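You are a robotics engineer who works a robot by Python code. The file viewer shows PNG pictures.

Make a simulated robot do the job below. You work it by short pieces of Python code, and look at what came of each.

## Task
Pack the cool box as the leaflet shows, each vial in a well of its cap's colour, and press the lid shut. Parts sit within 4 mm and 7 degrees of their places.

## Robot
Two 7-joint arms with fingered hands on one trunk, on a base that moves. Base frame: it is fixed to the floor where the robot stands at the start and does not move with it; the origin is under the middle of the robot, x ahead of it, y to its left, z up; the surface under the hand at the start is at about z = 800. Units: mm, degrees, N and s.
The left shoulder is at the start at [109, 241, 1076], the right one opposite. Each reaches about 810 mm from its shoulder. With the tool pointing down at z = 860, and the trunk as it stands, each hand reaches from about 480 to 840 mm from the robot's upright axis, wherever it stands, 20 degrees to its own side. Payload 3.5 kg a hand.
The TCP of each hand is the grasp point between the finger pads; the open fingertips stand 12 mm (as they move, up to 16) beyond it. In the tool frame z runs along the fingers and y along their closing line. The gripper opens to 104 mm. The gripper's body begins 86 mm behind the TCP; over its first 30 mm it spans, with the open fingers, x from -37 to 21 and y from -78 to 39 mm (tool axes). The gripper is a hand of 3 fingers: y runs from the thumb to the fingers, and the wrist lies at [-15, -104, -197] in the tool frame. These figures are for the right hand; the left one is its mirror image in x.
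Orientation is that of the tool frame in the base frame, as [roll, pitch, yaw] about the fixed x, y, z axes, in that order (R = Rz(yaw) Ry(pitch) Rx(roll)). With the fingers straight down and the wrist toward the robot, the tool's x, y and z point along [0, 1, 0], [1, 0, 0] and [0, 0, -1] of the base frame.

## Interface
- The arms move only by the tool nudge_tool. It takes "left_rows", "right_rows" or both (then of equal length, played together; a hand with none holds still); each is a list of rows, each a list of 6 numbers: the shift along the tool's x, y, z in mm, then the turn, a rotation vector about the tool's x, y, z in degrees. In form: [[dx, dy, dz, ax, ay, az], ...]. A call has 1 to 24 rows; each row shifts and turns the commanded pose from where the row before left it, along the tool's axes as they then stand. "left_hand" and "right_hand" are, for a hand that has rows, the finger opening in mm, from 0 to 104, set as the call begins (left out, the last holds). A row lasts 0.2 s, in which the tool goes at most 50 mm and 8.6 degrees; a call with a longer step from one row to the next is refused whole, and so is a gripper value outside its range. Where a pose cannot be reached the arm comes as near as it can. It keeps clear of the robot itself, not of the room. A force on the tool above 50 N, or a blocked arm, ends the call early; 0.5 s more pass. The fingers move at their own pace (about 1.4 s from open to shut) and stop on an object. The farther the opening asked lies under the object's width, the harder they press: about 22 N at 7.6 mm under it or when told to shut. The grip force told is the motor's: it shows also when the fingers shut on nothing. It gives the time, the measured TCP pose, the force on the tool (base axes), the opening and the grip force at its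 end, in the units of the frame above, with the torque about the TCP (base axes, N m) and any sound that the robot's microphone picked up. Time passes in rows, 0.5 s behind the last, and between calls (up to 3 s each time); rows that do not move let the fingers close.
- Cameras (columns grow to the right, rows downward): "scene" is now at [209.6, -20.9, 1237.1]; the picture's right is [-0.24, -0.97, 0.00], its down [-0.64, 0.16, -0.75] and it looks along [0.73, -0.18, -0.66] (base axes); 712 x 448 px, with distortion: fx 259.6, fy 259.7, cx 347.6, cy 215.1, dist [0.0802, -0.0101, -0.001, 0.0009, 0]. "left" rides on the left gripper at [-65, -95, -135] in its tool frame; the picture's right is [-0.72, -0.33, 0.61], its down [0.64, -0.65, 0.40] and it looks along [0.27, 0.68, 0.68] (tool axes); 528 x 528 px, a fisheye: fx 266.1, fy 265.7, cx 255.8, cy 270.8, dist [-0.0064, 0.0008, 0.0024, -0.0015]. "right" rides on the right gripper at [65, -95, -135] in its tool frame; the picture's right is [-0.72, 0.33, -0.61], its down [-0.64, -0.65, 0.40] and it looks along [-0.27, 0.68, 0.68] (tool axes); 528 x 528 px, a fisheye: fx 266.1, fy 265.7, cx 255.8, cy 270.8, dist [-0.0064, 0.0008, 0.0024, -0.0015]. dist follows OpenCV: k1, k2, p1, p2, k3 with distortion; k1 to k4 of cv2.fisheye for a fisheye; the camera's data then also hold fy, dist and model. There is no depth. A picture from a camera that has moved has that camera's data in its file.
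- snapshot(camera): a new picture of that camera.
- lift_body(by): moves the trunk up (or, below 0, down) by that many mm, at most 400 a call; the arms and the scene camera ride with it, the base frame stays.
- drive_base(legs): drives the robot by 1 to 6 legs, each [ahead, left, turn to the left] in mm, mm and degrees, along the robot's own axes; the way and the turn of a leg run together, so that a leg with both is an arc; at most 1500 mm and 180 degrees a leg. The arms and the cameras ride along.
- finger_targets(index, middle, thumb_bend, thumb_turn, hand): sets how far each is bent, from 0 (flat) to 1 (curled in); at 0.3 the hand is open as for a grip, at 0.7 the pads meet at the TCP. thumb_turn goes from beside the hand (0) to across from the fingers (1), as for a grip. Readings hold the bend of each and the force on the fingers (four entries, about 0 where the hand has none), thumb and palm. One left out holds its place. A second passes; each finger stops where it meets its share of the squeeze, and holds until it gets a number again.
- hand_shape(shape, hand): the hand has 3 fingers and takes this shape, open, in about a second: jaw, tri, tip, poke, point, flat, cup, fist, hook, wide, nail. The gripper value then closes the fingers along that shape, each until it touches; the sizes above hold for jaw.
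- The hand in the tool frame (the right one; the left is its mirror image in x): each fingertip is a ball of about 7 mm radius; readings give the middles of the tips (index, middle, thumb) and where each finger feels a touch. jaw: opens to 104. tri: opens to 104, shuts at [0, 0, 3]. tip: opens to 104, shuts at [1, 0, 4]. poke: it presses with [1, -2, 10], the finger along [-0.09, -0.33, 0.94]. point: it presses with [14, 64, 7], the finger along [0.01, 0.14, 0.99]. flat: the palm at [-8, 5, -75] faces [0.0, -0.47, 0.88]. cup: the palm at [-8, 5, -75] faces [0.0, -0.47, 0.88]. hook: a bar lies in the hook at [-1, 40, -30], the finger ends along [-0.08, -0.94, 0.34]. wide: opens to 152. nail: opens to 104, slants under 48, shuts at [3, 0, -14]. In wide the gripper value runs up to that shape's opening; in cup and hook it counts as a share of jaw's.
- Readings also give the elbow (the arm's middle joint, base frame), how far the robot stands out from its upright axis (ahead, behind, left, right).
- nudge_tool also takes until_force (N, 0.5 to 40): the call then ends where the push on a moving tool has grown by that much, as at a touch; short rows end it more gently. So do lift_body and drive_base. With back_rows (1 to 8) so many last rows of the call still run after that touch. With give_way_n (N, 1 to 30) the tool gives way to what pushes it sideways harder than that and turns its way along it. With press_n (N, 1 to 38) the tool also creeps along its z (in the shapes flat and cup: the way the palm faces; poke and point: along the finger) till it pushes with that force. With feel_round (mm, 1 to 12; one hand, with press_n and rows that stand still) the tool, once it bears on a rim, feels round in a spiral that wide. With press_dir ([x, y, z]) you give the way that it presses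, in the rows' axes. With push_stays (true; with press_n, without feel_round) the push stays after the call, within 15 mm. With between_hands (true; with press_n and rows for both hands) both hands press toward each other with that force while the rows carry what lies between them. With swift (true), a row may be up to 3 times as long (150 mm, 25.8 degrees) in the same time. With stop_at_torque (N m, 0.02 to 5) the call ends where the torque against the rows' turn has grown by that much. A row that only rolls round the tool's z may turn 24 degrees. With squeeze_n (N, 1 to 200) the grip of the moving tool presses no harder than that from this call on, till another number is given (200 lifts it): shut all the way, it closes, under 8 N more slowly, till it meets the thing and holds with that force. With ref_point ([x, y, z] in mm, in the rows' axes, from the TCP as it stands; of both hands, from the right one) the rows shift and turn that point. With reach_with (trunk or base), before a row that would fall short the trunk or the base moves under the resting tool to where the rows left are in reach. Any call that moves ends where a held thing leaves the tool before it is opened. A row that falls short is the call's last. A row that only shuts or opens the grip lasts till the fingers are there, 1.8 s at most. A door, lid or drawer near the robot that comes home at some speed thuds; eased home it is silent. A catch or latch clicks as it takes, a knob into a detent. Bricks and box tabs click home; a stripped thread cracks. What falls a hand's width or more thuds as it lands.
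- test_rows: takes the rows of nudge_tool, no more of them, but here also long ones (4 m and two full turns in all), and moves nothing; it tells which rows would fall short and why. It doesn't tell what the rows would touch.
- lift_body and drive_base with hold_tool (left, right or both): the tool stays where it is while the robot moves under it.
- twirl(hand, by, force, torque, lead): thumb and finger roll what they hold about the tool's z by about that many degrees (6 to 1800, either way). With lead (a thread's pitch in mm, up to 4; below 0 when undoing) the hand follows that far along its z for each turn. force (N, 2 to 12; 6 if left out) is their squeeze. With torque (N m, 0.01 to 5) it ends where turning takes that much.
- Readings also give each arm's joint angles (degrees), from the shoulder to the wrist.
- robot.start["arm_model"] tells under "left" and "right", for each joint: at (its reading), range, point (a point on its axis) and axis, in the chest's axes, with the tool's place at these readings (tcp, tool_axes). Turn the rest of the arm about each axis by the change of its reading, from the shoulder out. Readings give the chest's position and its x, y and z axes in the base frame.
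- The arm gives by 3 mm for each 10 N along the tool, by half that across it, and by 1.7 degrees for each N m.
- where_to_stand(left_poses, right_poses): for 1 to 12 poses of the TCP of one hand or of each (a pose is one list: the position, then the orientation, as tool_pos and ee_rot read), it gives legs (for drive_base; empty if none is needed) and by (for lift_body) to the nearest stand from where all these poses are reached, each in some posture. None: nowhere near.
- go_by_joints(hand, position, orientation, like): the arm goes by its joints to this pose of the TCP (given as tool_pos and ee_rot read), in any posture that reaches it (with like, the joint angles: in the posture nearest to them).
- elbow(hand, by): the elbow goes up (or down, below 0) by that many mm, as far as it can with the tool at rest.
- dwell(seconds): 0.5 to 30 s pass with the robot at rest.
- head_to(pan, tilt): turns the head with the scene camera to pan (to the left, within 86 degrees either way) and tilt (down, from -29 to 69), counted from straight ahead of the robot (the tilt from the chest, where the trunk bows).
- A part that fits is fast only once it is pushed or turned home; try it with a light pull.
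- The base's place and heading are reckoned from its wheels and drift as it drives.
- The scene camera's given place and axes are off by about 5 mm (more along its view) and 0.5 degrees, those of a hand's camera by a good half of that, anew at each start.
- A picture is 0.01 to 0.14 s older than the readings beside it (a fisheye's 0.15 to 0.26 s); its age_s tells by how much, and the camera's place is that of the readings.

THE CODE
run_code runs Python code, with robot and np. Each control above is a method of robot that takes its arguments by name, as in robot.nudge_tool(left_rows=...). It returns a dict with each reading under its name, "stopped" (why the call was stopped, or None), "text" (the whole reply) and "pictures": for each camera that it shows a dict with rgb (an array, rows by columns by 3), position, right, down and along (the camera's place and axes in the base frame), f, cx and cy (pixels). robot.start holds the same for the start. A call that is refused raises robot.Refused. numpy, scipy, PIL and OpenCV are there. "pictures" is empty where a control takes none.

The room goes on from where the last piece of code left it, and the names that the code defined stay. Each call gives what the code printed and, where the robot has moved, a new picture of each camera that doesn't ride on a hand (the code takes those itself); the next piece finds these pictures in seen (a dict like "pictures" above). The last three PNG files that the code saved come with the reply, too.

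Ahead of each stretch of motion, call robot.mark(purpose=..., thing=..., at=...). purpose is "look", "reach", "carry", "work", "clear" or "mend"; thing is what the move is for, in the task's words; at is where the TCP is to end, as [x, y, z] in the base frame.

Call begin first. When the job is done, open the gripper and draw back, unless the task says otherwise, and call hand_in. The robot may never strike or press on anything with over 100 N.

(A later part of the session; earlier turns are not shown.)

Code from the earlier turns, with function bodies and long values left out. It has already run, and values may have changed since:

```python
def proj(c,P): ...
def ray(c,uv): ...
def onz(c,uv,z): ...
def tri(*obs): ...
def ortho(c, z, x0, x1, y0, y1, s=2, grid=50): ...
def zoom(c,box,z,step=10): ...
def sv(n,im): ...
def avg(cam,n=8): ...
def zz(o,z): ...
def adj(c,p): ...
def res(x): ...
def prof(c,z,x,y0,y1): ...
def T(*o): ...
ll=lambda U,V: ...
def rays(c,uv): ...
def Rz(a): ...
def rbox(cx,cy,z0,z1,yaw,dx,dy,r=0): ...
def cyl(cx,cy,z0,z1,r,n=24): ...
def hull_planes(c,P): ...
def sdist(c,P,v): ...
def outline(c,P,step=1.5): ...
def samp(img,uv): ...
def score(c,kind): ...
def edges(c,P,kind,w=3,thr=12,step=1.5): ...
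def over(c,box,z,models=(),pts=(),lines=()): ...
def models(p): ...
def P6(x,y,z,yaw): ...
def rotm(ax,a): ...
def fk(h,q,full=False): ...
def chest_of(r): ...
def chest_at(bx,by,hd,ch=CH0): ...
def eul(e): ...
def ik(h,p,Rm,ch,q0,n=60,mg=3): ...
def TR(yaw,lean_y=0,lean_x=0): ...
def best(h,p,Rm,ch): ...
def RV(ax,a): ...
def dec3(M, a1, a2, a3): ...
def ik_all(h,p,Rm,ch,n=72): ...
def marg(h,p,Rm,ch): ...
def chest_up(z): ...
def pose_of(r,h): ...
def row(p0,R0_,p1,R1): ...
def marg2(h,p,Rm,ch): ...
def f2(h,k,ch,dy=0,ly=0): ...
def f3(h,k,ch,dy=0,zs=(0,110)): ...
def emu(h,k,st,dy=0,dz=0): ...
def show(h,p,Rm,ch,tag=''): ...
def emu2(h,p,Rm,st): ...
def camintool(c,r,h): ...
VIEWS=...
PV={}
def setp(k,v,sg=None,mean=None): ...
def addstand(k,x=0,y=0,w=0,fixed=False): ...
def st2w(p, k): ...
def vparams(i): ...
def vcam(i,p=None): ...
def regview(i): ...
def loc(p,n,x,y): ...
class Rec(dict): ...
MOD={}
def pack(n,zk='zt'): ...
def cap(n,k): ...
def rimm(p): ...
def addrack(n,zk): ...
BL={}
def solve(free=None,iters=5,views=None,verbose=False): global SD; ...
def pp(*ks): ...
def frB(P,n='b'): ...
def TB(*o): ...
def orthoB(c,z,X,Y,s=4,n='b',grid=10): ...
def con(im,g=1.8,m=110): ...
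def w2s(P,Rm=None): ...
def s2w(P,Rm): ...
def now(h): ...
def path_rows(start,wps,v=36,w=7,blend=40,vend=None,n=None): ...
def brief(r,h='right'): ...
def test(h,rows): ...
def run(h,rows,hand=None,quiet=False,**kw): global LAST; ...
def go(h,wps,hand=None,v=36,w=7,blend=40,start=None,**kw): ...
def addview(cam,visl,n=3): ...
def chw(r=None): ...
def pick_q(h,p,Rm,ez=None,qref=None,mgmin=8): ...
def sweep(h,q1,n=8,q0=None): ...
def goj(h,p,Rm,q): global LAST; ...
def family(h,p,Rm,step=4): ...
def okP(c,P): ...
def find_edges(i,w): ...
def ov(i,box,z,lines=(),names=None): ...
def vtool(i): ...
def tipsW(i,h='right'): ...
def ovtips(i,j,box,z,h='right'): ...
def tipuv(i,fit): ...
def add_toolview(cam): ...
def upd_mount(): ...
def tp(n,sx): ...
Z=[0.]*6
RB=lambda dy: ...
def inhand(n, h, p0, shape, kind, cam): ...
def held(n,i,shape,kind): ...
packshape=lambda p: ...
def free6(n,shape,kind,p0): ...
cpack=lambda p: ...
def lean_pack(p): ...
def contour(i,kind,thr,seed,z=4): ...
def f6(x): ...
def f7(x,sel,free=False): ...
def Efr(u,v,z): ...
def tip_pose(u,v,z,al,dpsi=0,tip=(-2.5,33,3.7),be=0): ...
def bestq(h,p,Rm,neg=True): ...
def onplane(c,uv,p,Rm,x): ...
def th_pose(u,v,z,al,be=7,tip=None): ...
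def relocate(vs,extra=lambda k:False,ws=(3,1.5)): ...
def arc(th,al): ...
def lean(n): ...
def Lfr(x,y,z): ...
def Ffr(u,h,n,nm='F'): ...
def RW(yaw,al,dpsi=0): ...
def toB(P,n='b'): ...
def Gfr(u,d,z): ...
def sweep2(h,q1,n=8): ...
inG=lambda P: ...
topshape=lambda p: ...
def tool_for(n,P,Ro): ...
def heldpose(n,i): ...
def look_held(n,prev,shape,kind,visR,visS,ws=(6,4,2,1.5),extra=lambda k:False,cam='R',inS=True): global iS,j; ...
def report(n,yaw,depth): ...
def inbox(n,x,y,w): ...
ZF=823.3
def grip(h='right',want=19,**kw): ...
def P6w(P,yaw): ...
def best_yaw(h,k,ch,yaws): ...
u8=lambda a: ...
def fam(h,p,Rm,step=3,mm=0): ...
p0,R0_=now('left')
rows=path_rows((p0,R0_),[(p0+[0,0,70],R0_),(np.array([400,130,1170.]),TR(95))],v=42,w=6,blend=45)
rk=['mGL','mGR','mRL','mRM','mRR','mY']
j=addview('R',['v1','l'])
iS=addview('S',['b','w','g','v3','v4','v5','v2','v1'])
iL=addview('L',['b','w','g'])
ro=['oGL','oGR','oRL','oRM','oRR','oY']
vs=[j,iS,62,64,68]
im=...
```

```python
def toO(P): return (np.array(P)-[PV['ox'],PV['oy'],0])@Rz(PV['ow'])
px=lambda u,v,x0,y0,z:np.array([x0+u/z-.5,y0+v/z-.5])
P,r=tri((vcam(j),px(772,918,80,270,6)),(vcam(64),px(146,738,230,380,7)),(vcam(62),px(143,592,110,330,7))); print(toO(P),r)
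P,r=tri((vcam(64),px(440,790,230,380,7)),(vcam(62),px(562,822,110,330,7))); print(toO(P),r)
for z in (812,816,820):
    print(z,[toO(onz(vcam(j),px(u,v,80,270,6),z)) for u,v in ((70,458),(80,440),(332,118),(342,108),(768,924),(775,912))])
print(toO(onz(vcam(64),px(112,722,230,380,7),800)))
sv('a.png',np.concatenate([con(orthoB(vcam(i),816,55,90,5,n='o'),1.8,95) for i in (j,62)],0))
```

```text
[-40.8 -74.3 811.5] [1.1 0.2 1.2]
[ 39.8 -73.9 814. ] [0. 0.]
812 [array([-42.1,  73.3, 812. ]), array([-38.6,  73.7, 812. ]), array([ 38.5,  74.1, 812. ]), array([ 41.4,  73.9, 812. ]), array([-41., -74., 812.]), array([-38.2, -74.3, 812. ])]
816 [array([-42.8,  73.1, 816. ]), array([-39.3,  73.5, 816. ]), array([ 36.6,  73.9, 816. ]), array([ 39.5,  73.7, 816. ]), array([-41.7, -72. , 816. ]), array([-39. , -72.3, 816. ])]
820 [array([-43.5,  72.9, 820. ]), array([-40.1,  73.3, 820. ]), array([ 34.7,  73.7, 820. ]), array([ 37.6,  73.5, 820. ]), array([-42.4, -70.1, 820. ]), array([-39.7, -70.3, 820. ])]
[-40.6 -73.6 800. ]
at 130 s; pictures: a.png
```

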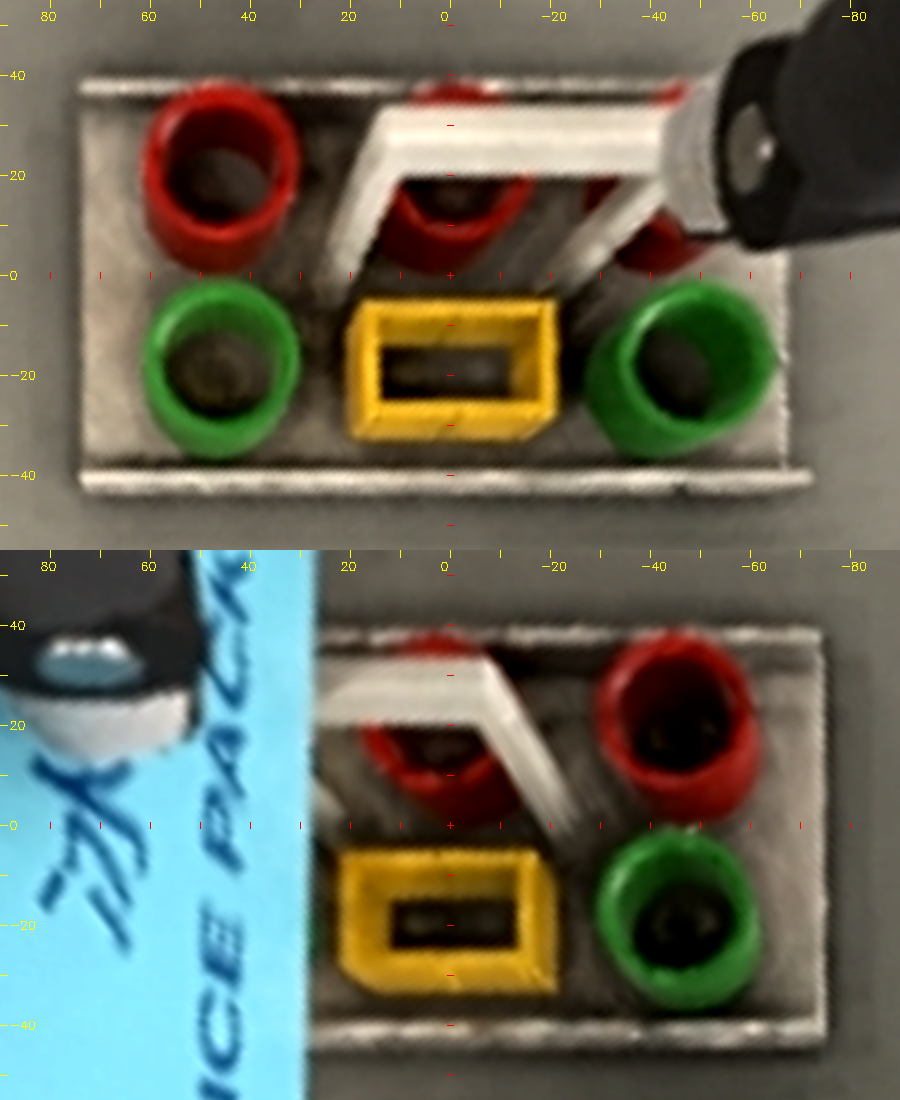

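```python
print(vtool(j)[0],now('right')[0])
robot.mark(purpose='reach',thing='rack',at=[735,-377,880])
go('right',[(np.array([PV['ox'],PV['oy'],880.7]),TR(90+PV['ow']))],hand=26,v=20,w=3,start=vtool(j))
j=addview('R',['v1','b','w','v2','oGL','oGR','oRL','oY']); relocate([j]); print(vtool(j)[0],[toO(t) for t in tipsW(j)])
sv('a.png',ov(j,(60,200,330,470),4,names=['oH','oGL','oGR','oRL','oY']))
```

```text
[ 735.  -374.9  955.9] [ 735.  -374.7  955.5]
6 rows: every row is in reach
t 131.9 stop: None | W [ 735.  -376.2  879.9] [179.8   0.2  89.5] F [-0.1, 0.1, 0.1] T [0.02, 0.0, -0.03] w 26.0 g 0.2
   tips [[5.4, 20.1, 3.9], [-11.0, 19.0, 4.0], [-0.4, -20.8, 2.8]] ff [0.0, 0.1, 0.0, 0.0, 0.0, 0.1] q [121.1, 48.8, -116.8, 84.6, 70.2, -54.7, 59.9] elb [419.4, -565.7, 1132.6]
   > right joints allow a turn about the tool's z of: [90.0, -80.0]
[ 734.9 -376.8  880.3] [array([ 19.6,   5.9, 876.4]), array([ 18.6, -10.5, 876.4]), array([-21.3,  -0. , 877.4])]
at 132 s; pictures: scene, a.png
```

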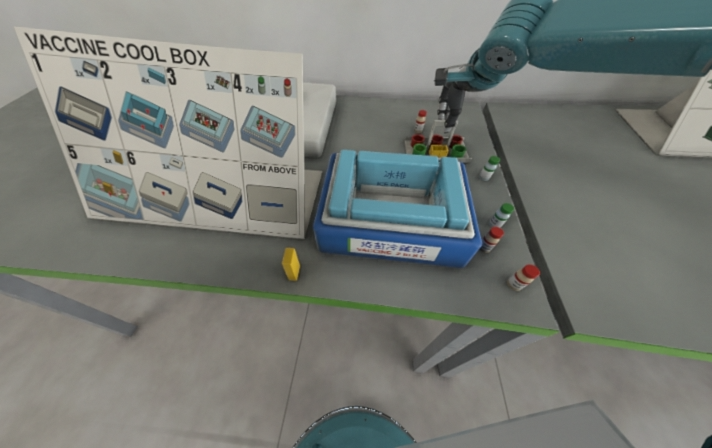

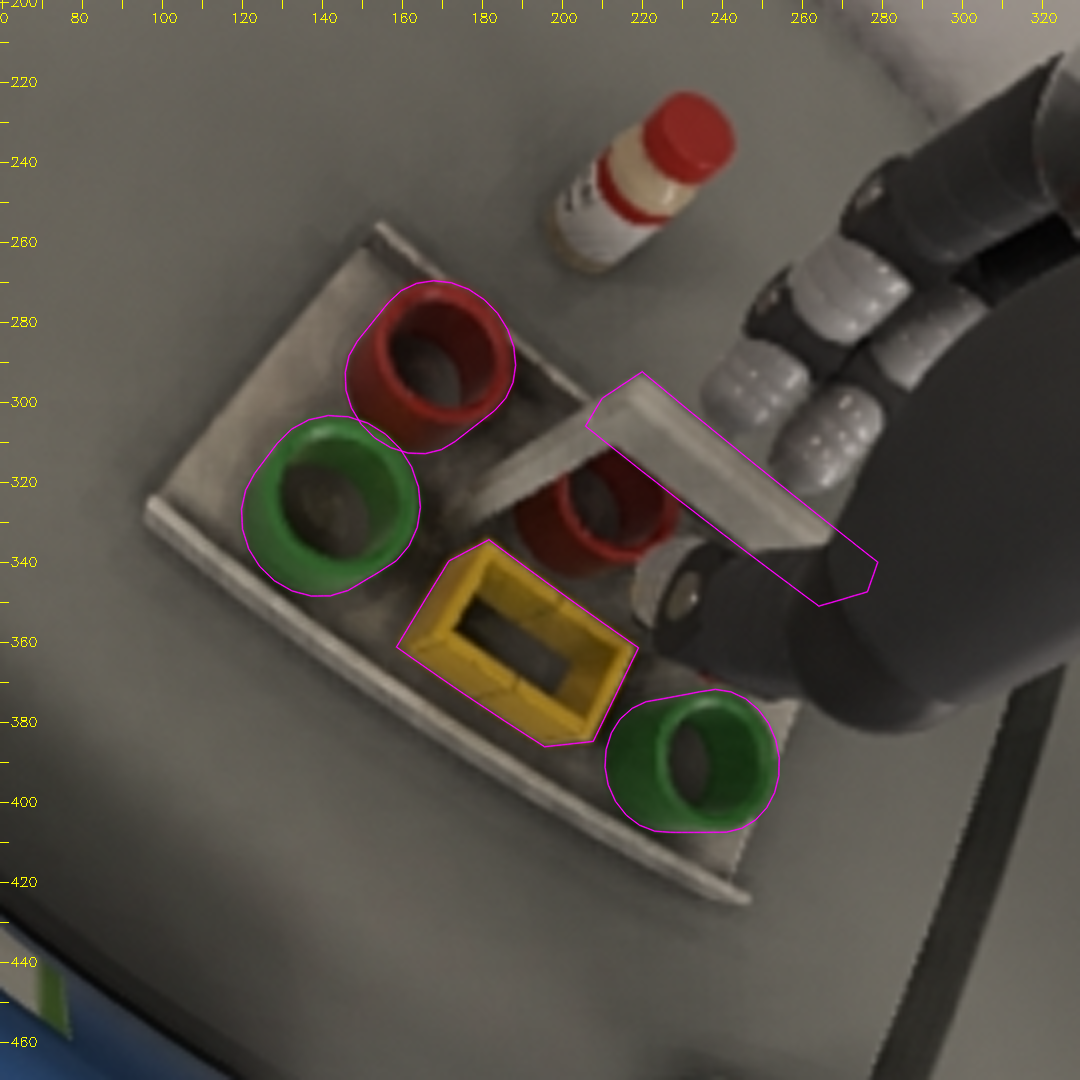

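```python
jpre=j
grip('right')
j=addview('R',['v1','b','w','v2']); relocate([j]); print(vtool(j)[0],[toO(t) for t in tipsW(j)])
sv('a.png',ov(j,(60,200,330,470),4,names=['oH','oGL','oGR','oRL','oY']))
```

```text
t 133.7 stop: None | W [ 735.  -376.2  879.8] [179.8   0.2  89.5] F [0.1, -0.1, 0.4] T [-0.02, -0.02, -0.01] w 1.1 g 22.3
   tips [[4.4, 5.3, 3.7], [-10.4, 3.8, 4.4], [0.0, -9.5, 2.2]] ff [14.4, 6.9, 0.1, 0.0, 21.3, 0.0] q [121.1, 48.8, -116.8, 84.6, 70.2, -54.7, 59.9] elb [419.4, -565.7, 1132.6]
   > right_touch: [[5.1, 2.0, 3.6], [-8.7, 0.6, 2.8], [0.3, -5.2, 1.8]]
   > right joints allow a turn about the tool's z of: [90.0, -80.0]
[ 735.1 -376.6  880. ] [array([  4.9,   5. , 876.3]), array([  3.5,  -9.8, 875.7]), array([ -9.9,   0.6, 877.8])]
at 134 s; pictures: scene, a.png
```

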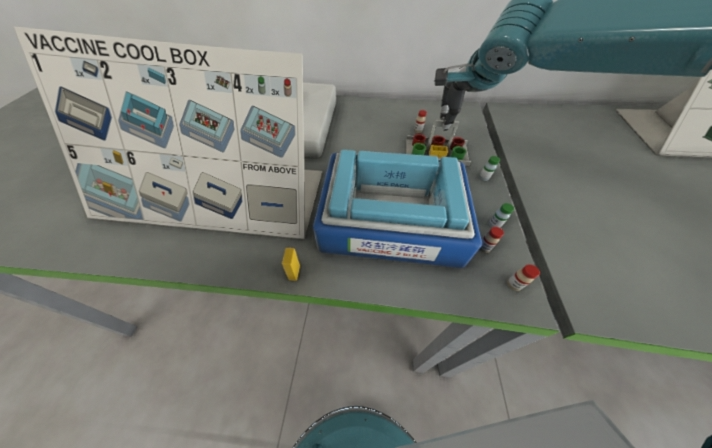

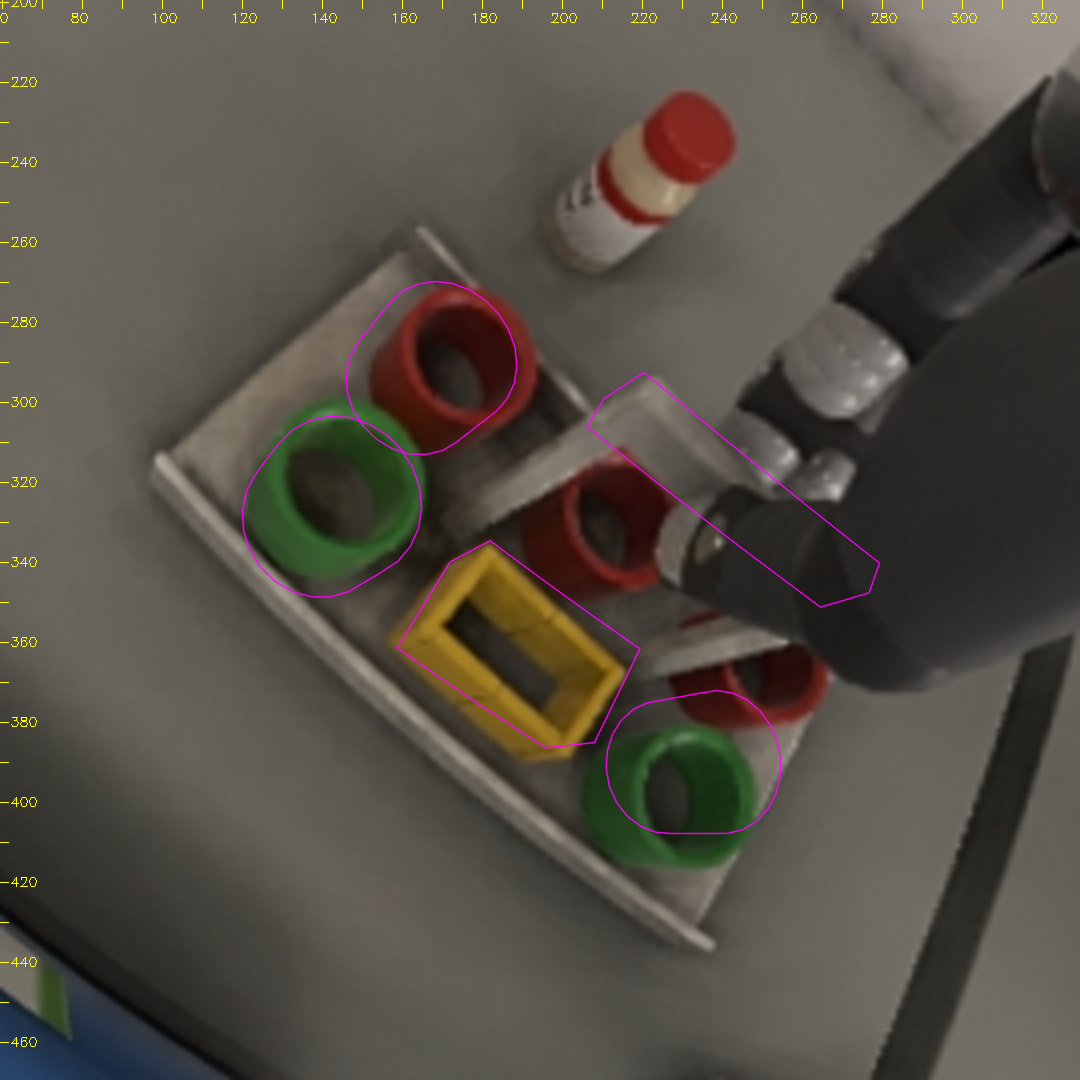

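```python
def rk2t(P): P=np.asarray(P,float); return np.stack([P[...,1],P[...,0],77.5-P[...,2]],-1)
def wellsh(i,k): return lambda p:rk2t(cyl(i*p['kdx'],k*p['kdy'],4,p['kH'],p['kR']))
RSH={'GL':(wellsh(-1,1),'green'),'GR':(wellsh(-1,-1),'green'),'RL':(wellsh(1,1),'red'),'RR':(wellsh(1,-1),'red'),'RM':(wellsh(1,0),'red'),
     'Y':(lambda p:rk2t(rbox(-p['kdx'],0,4,p['kH'],0,p['kyX'],p['kyY'])),'yellow'),'H':(lambda p:rk2t(rbox(0,0,p['khH']-p['khZ'],p['khH'],0,p['khX'],p['khY'])),'lum'),
     'N':(lambda p:rk2t(rbox(-39.7,0,0,12,0,3,148)),'lum'),'F':(lambda p:rk2t(rbox(39.7,0,0,12,0,3,148)),'lum')}
def heldrack(n,p0,i):
    for a in range(6): setp(f'{n}{a}',p0[a],3 if a<3 else 6)
    for k,(sh,kind) in RSH.items(): MOD[n+k]=held(n,i,sh,kind)
heldrack('qa',[0,-2,2.5,0,0,8],j)
VIEWS[j]['vis']+=['qaGL','qaGR','qaRL','qaY']
print(relocate([j],lambda k:k[:-1]=='qa',(6,4,2,1.5))); pp(*[f'qa{a}' for a in range(6)])
sv('a.png',ov(j,(60,200,330,470),4,names=['qa'+k for k in RSH]))
```

```text
0.16964658347721306
qa0=-2.03(0.26) qa1=-1.83(0.31) qa2=2.84(0.20) qa3=1.09(0.29) qa4=0.40(0.23) qa5=8.3(0.1)
at 134 s; pictures: a.png
```

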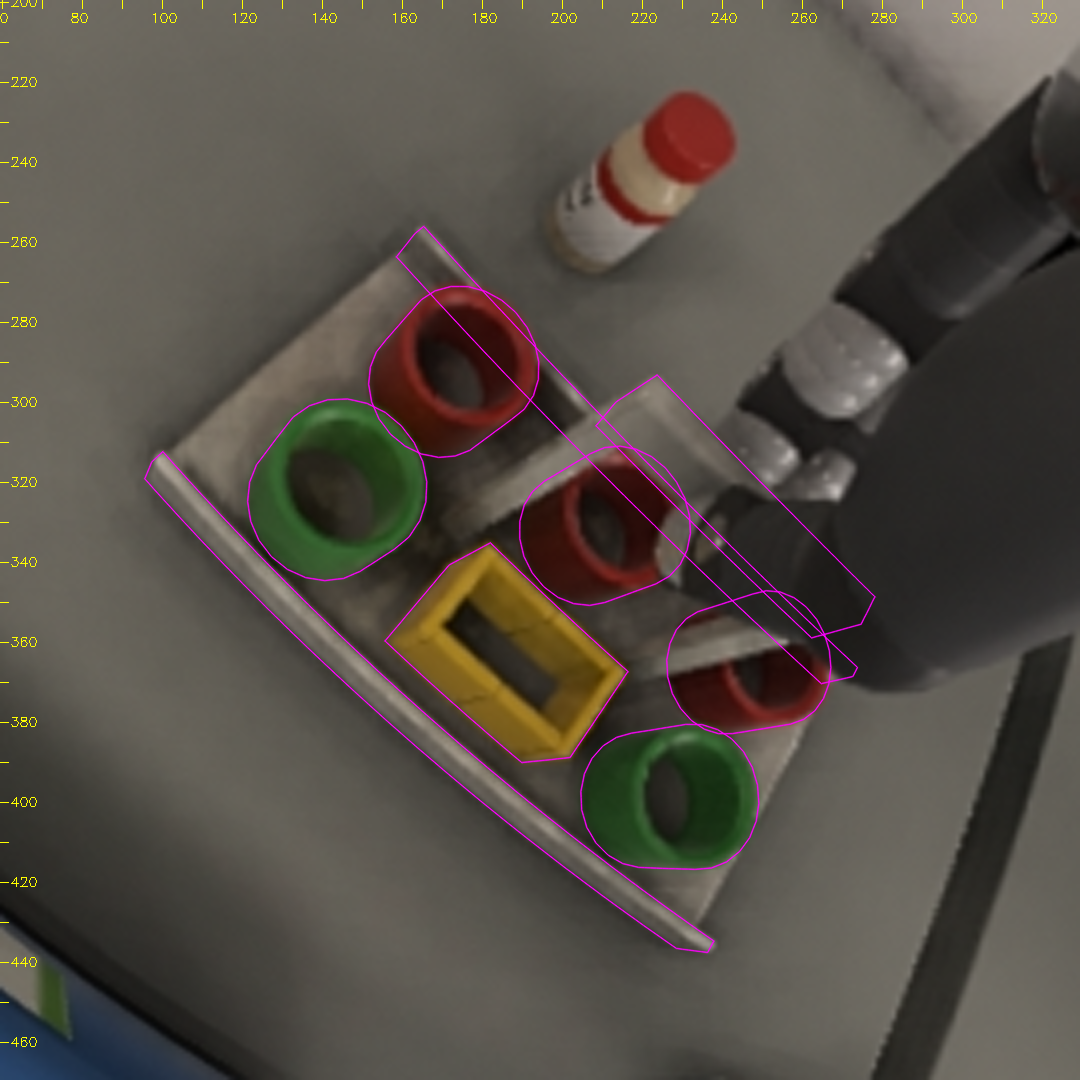

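```python
p0,R0_=vtool(j)
p,Rm=tool_for('qa',frB([0,0,917+77.5]),RB(90))
robot.mark(purpose='carry',thing='rack',at=[float(x) for x in w2s(*tool_for('qa',frB([0,0,ZF+77.5]),RB(90)))[0]])
go('right',[(np.array([p0[0]-2,p0[1]+2,p[2]+6]),R0_),(p,Rm)],v=26,w=4,blend=55,start=(p0,R0_))
```

```text
16 rows: every row is in reach
t 137.4 stop: None | W [ 525.1 -250.4  998.7] [179.    0.4  93.4] F [-0.2, -0.5, -1.0] T [-0.02, -0.02, 0.03] w 0.0 g 21.8
   tips [[8.6, 4.9, 5.0], [-11.9, 6.3, 4.2], [-1.5, -10.2, 2.7]] ff [10.2, 8.0, 0.1, 0.1, 18.2, 0.1] q [143.0, 42.8, -109.1, 126.2, 79.2, -81.6, 93.0] elb [395.1, -549.5, 1222.0]
   > right_touch: [[8.7, 1.2, 4.2], [-11.7, -0.1, 3.5], [-0.7, -4.4, 3.1]]
   > right joints allow a turn about the tool's z of: [120.0, -230.0]
at 137 s; pictures: scene
```

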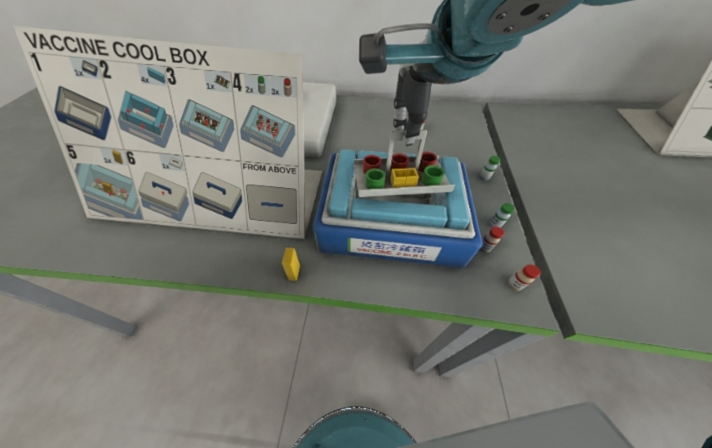

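```python
j=addview('R',['b','w']); iS=addview('S',['b','w','g','v3','v4','v5','v2']); iL=addview('L',['b','w','g'])
relocate([j,iS,iL])
heldrack('qb',[-2,-2.3,2.84,1,0.4,-2],j)
sv('a.png',ov(j,(0,150,400,528),2.6,names=['b','w']+['qb'+k for k in RSH])); sv('b.png',ov(iS,(290,70,560,290),4,names=['qb'+k for k in RSH]))
```

```text
at 137 s; pictures: a.png, b.png
```

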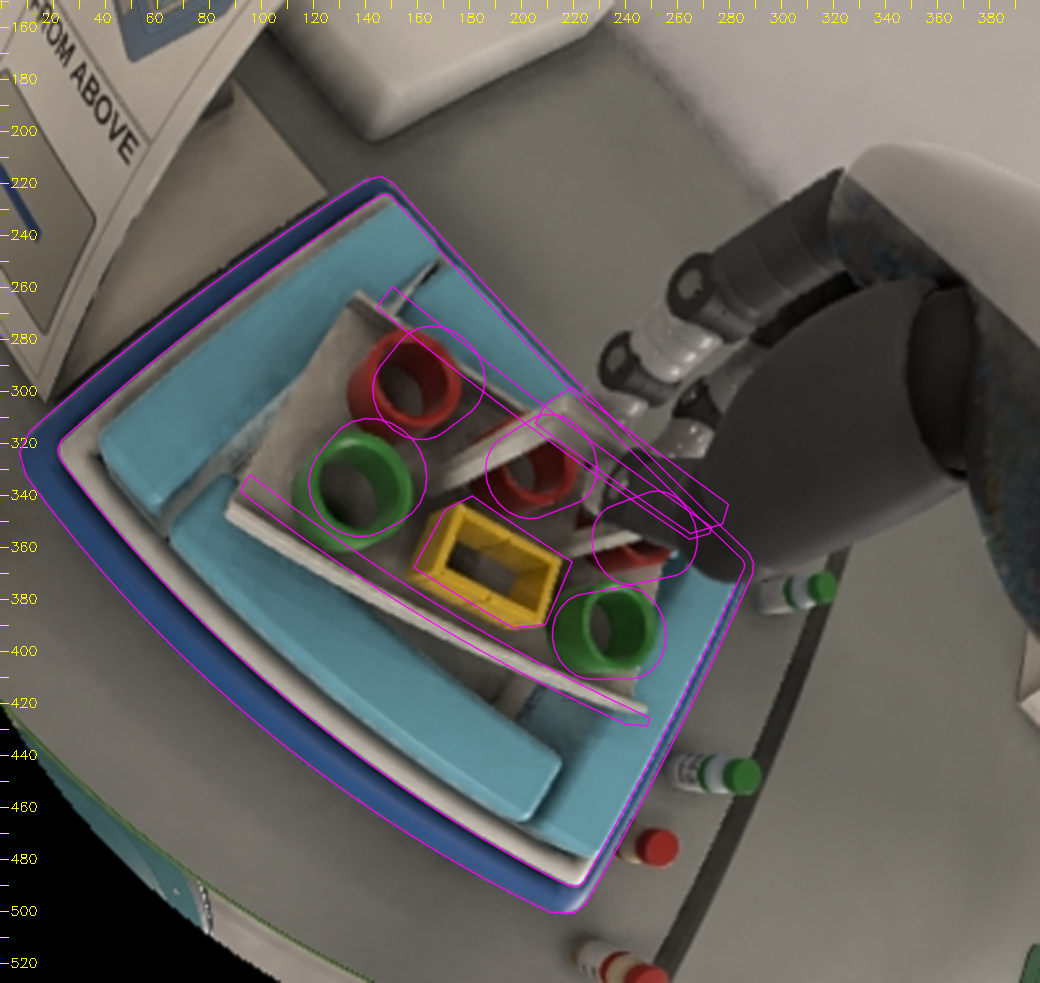

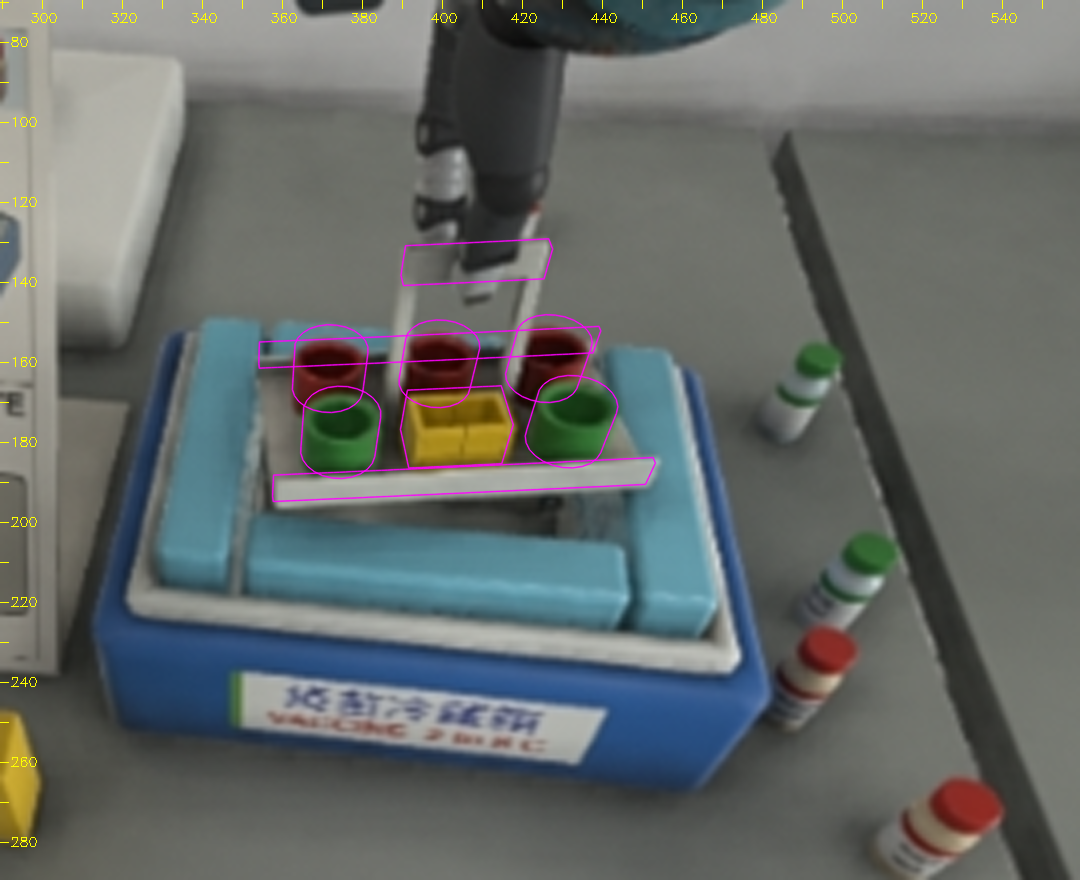

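```python
PV['qb3']=4;PV['qb5']=-5;PV['qb0']=-1
VIEWS[j]['vis']+=['qbGL','qbGR','qbRL','qbY']; VIEWS[iS]['vis']+=['qbGL','qbGR','qbRL','qbRR','qbY']
print(relocate([j,iS],lambda k:k[:-1]=='qb',(8,6,4,2,1.5))); pp(*[f'qb{a}' for a in range(6)]); report('qb',90,77.5)
sv('a.png',ov(j,(60,200,330,470),4,names=['qb'+k for k in RSH])); sv('b.png',ov(iS,(290,70,560,290),4,names=['qb'+k for k in RSH])); sv('c.png',zoom(vcam(j),(180,190,400,400),5))
```

```text
0.2007614455547779
qb0=-1.02(0.15) qb1=-2.04(0.28) qb2=3.65(0.21) qb3=3.90(0.25) qb4=3.00(0.15) qb5=-7.4(0.1)
top [  1.1  -1.5 995.3] bottom [ -3.6   1.2 918. ] rot [ 2.5  3.2 15.5]
at 137 s; pictures: a.png, b.png, c.png
```

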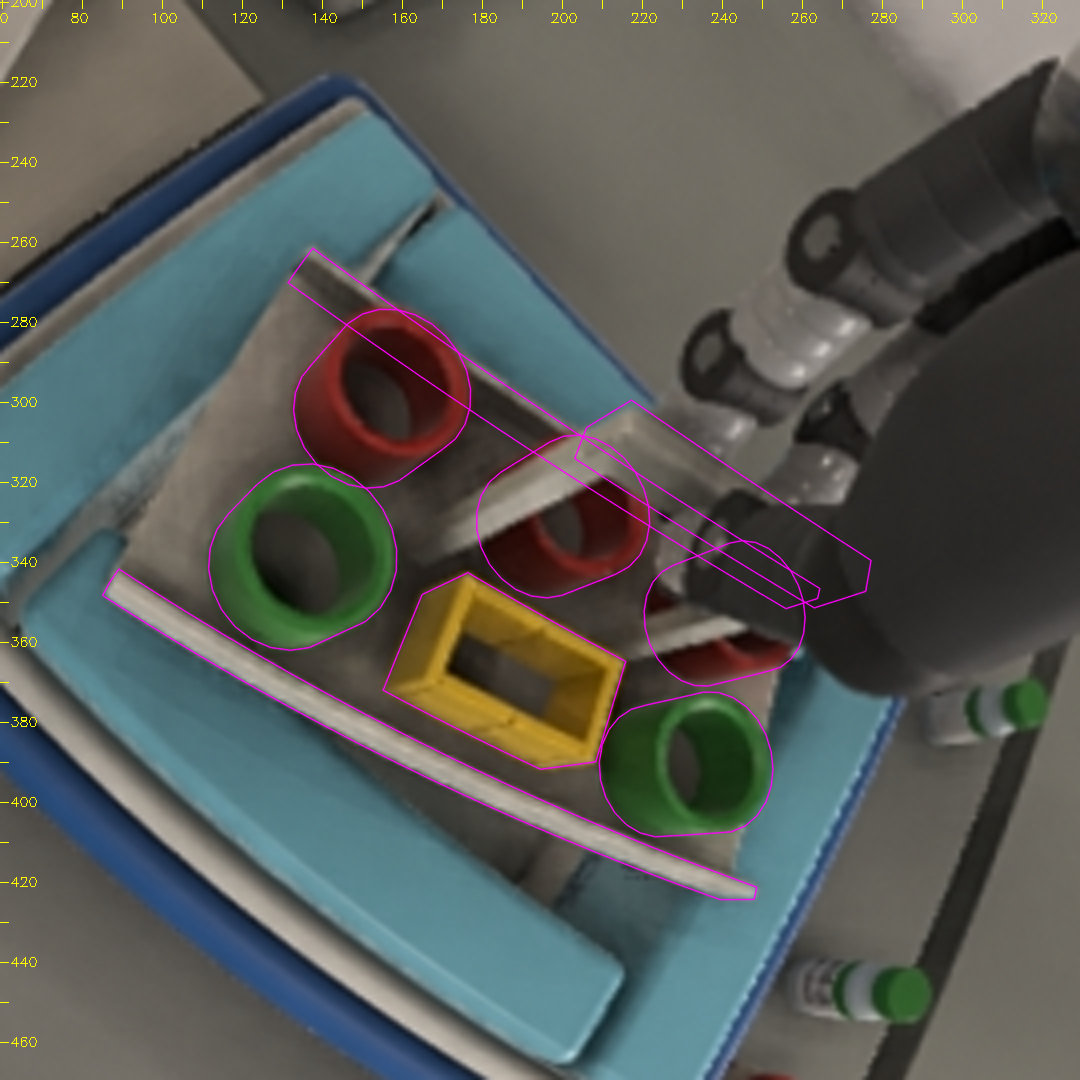

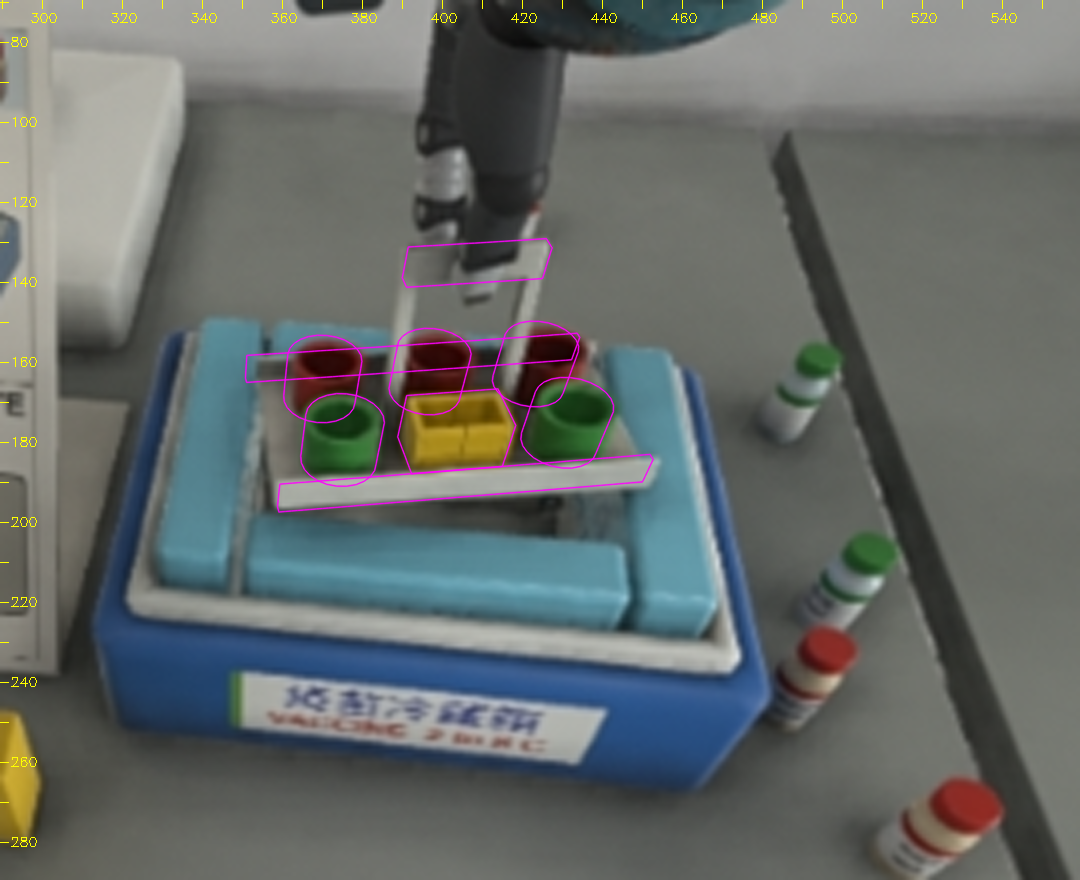

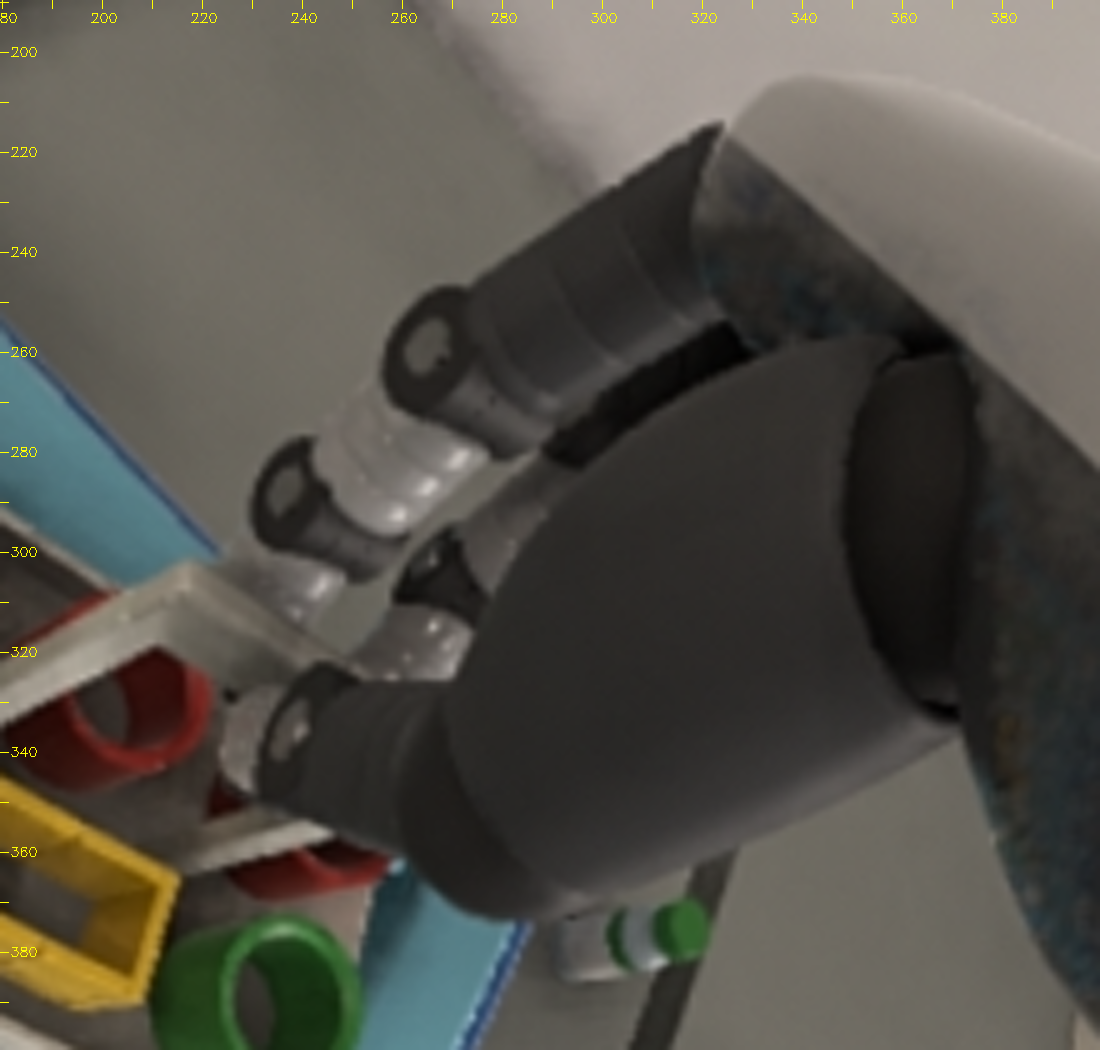

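```python
def quick(cam,visl):
    return addview(cam,visl,n=1)
for k in range(4):
    prev=[PV[f'qb{a}'] for a in range(6)]
    i1=quick('R',['b','w']); n=f'qc{k}_'
    heldrack(n,prev,i1); VIEWS[i1]['vis']+=[n+'GL',n+'GR',n+'RL',n+'Y']
    relocate([i1],lambda kk:kk[:-1]==n,(8,5,3,1.5)); pp(*[f'{n}{a}' for a in range(6)]); print(VIEWS[i1]['c'].get('age_s'),VIEWS[i1]['c'].get('taken'))
i2=quick('S',['b','w','g','v3','v4','v5','v2']); relocate([i2])
sv('a.png',ov(i1,(60,200,330,470),4,names=[n+k for k in RSH])); sv('b.png',ov(i2,(290,70,560,290),4,names=[n+k for k in RSH]))
```

```text
qc0_0=-0.99(0.18) qc0_1=-2.66(0.30) qc0_2=3.27(0.22) qc0_3=3.38(0.27) qc0_4=3.10(0.19) qc0_5=-7.5(0.1)
0.185 None
qc1_0=-1.00(0.18) qc1_1=-2.74(0.31) qc1_2=3.23(0.22) qc1_3=3.30(0.28) qc1_4=3.10(0.18) qc1_5=-7.5(0.1)
0.185 None
qc2_0=-1.00(0.17) qc2_1=-2.70(0.30) qc2_2=3.26(0.22) qc2_3=3.32(0.27) qc2_4=3.11(0.18) qc2_5=-7.5(0.1)
0.185 None
qc3_0=-1.03(0.18) qc3_1=-2.66(0.31) qc3_2=3.27(0.22) qc3_3=3.36(0.28) qc3_4=3.13(0.18) qc3_5=-7.5(0.1)
0.185 None
at 137 s; pictures: a.png, b.png
```

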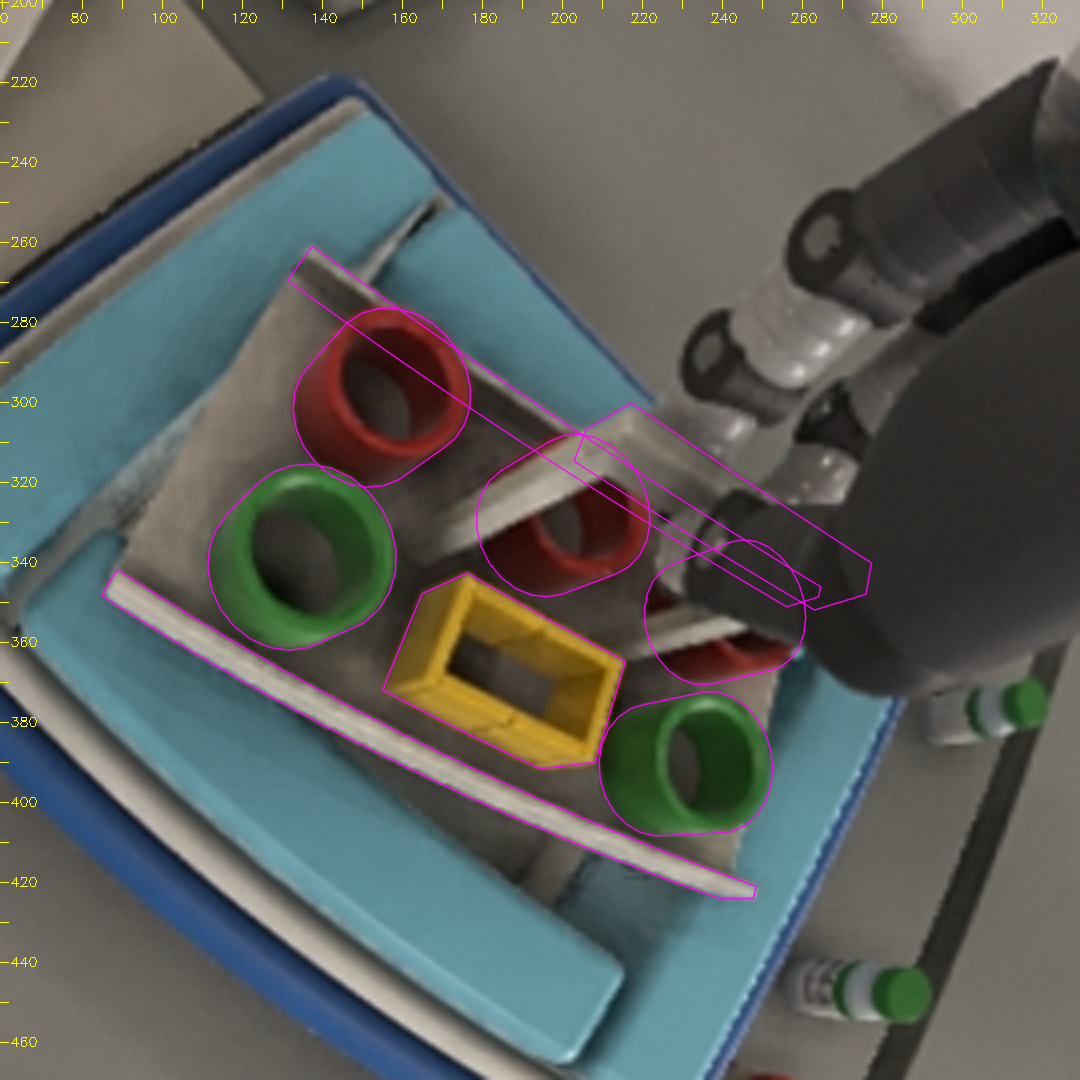

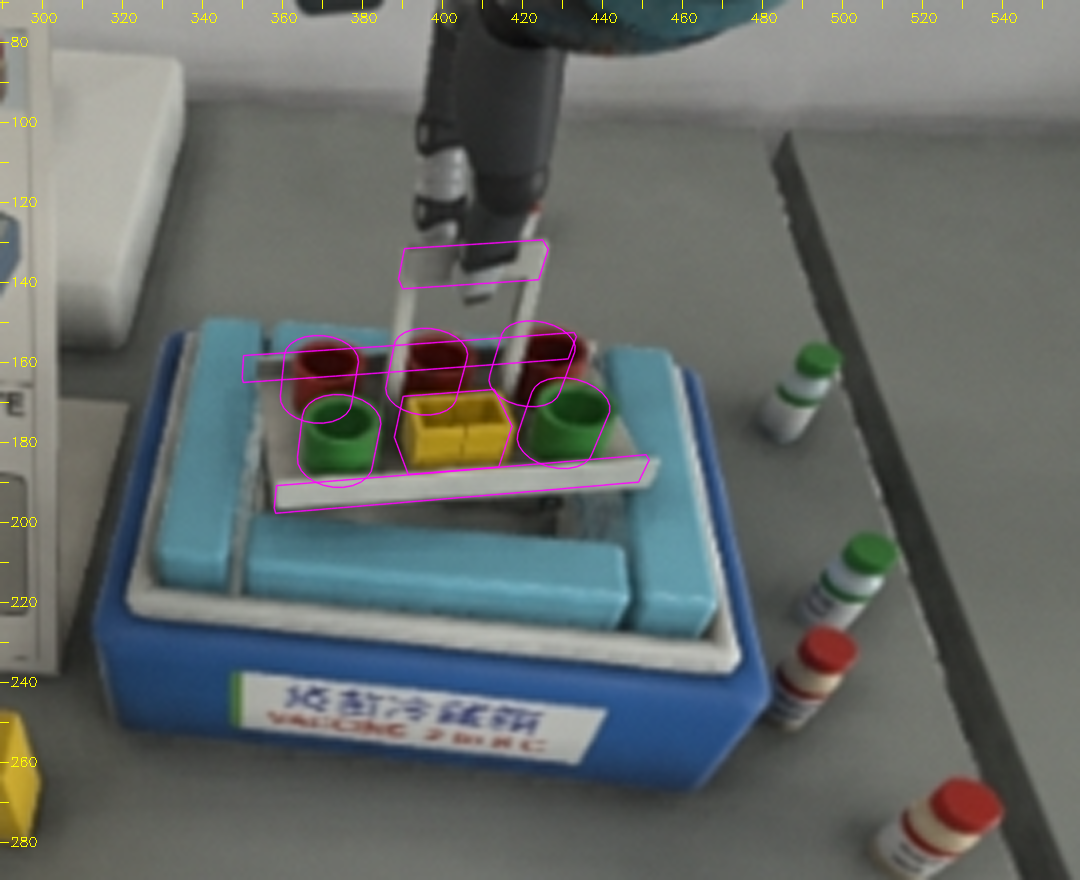

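```python
def fitrack(n,prev,tries=(0,),visS=True):
    global j,iS
    j=addview('R',['b','w'],n=2); relocate([j])
    best=None
    for d in tries:
        p0=list(prev); p0[5]+=d
        heldrack(n,p0,j); VIEWS[j]['vis']=['b','w',n+'GL',n+'GR',n+'RL',n+'Y']
        e=relocate([j],lambda kk:kk[:-1]==n,(8,5,3,1.5))
        cnt=sum(len(BL[(j,n+k)][0]) for k in ('GL','GR','RL','Y') if (j,n+k) in BL)
        if best is None or cnt>best[0]: best=(cnt,[PV[f'{n}{a}'] for a in range(6)])
    heldrack(n,best[1],j); relocate([j],lambda kk:kk[:-1]==n,(2,1.5)); print(best[0],end=' '); pp(*[f'{n}{a}' for a in range(6)])
    if visS: iS=addview('S',['b','w','g','v3','v4','v5','v2'],n=2); relocate([iS])
    return [PV[f'{n}{a}'] for a in range(6)]
LAST=robot.dwell(seconds=1.0); brief(LAST)
pr=fitrack('qd',[-1,-2.5,3.2,2,2,0],(-6,0,6)); report('qd',90,77.5)
sv('a.png',ov(j,(60,200,330,470),4,names=['qd'+k for k in RSH])); sv('b.png',ov(iS,(290,70,560,290),4,names=['qd'+k for k in RSH]))
```

```text
t 138.4 stop: None | W [ 525.3 -250.5  998.7] [179.1   0.3  93.3] F [-0.4, 0.0, -0.3] T [-0.02, 0.0, -0.03] w 0.0 g 21.6
   tips [[11.1, 3.2, 2.8], [-11.9, 6.3, 4.2], [0.4, -10.1, 1.5]] ff [13.4, 9.0, 0.1, 0.0, 22.2, 0.0] q [143.0, 42.8, -109.1, 126.2, 79.2, -81.5, 92.9] elb [395.1, -549.5, 1222.0]
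   > right_touch: [[11.1, -0.5, 3.6], [-12.3, 1.1, 4.5], [1.9, -6.0, 3.0]]
305 qd0=-0.46(0.19) qd1=-2.19(0.31) qd2=3.46(0.22) qd3=6.3(0.3) qd4=1.61(0.19) qd5=-4.84(0.09)
top [  0.9  -0.3 995.2] bottom [ -6.7  -0.  918. ] rot [ 0.9  5.6 13. ]
at 138 s; pictures: scene, a.png, b.png
```

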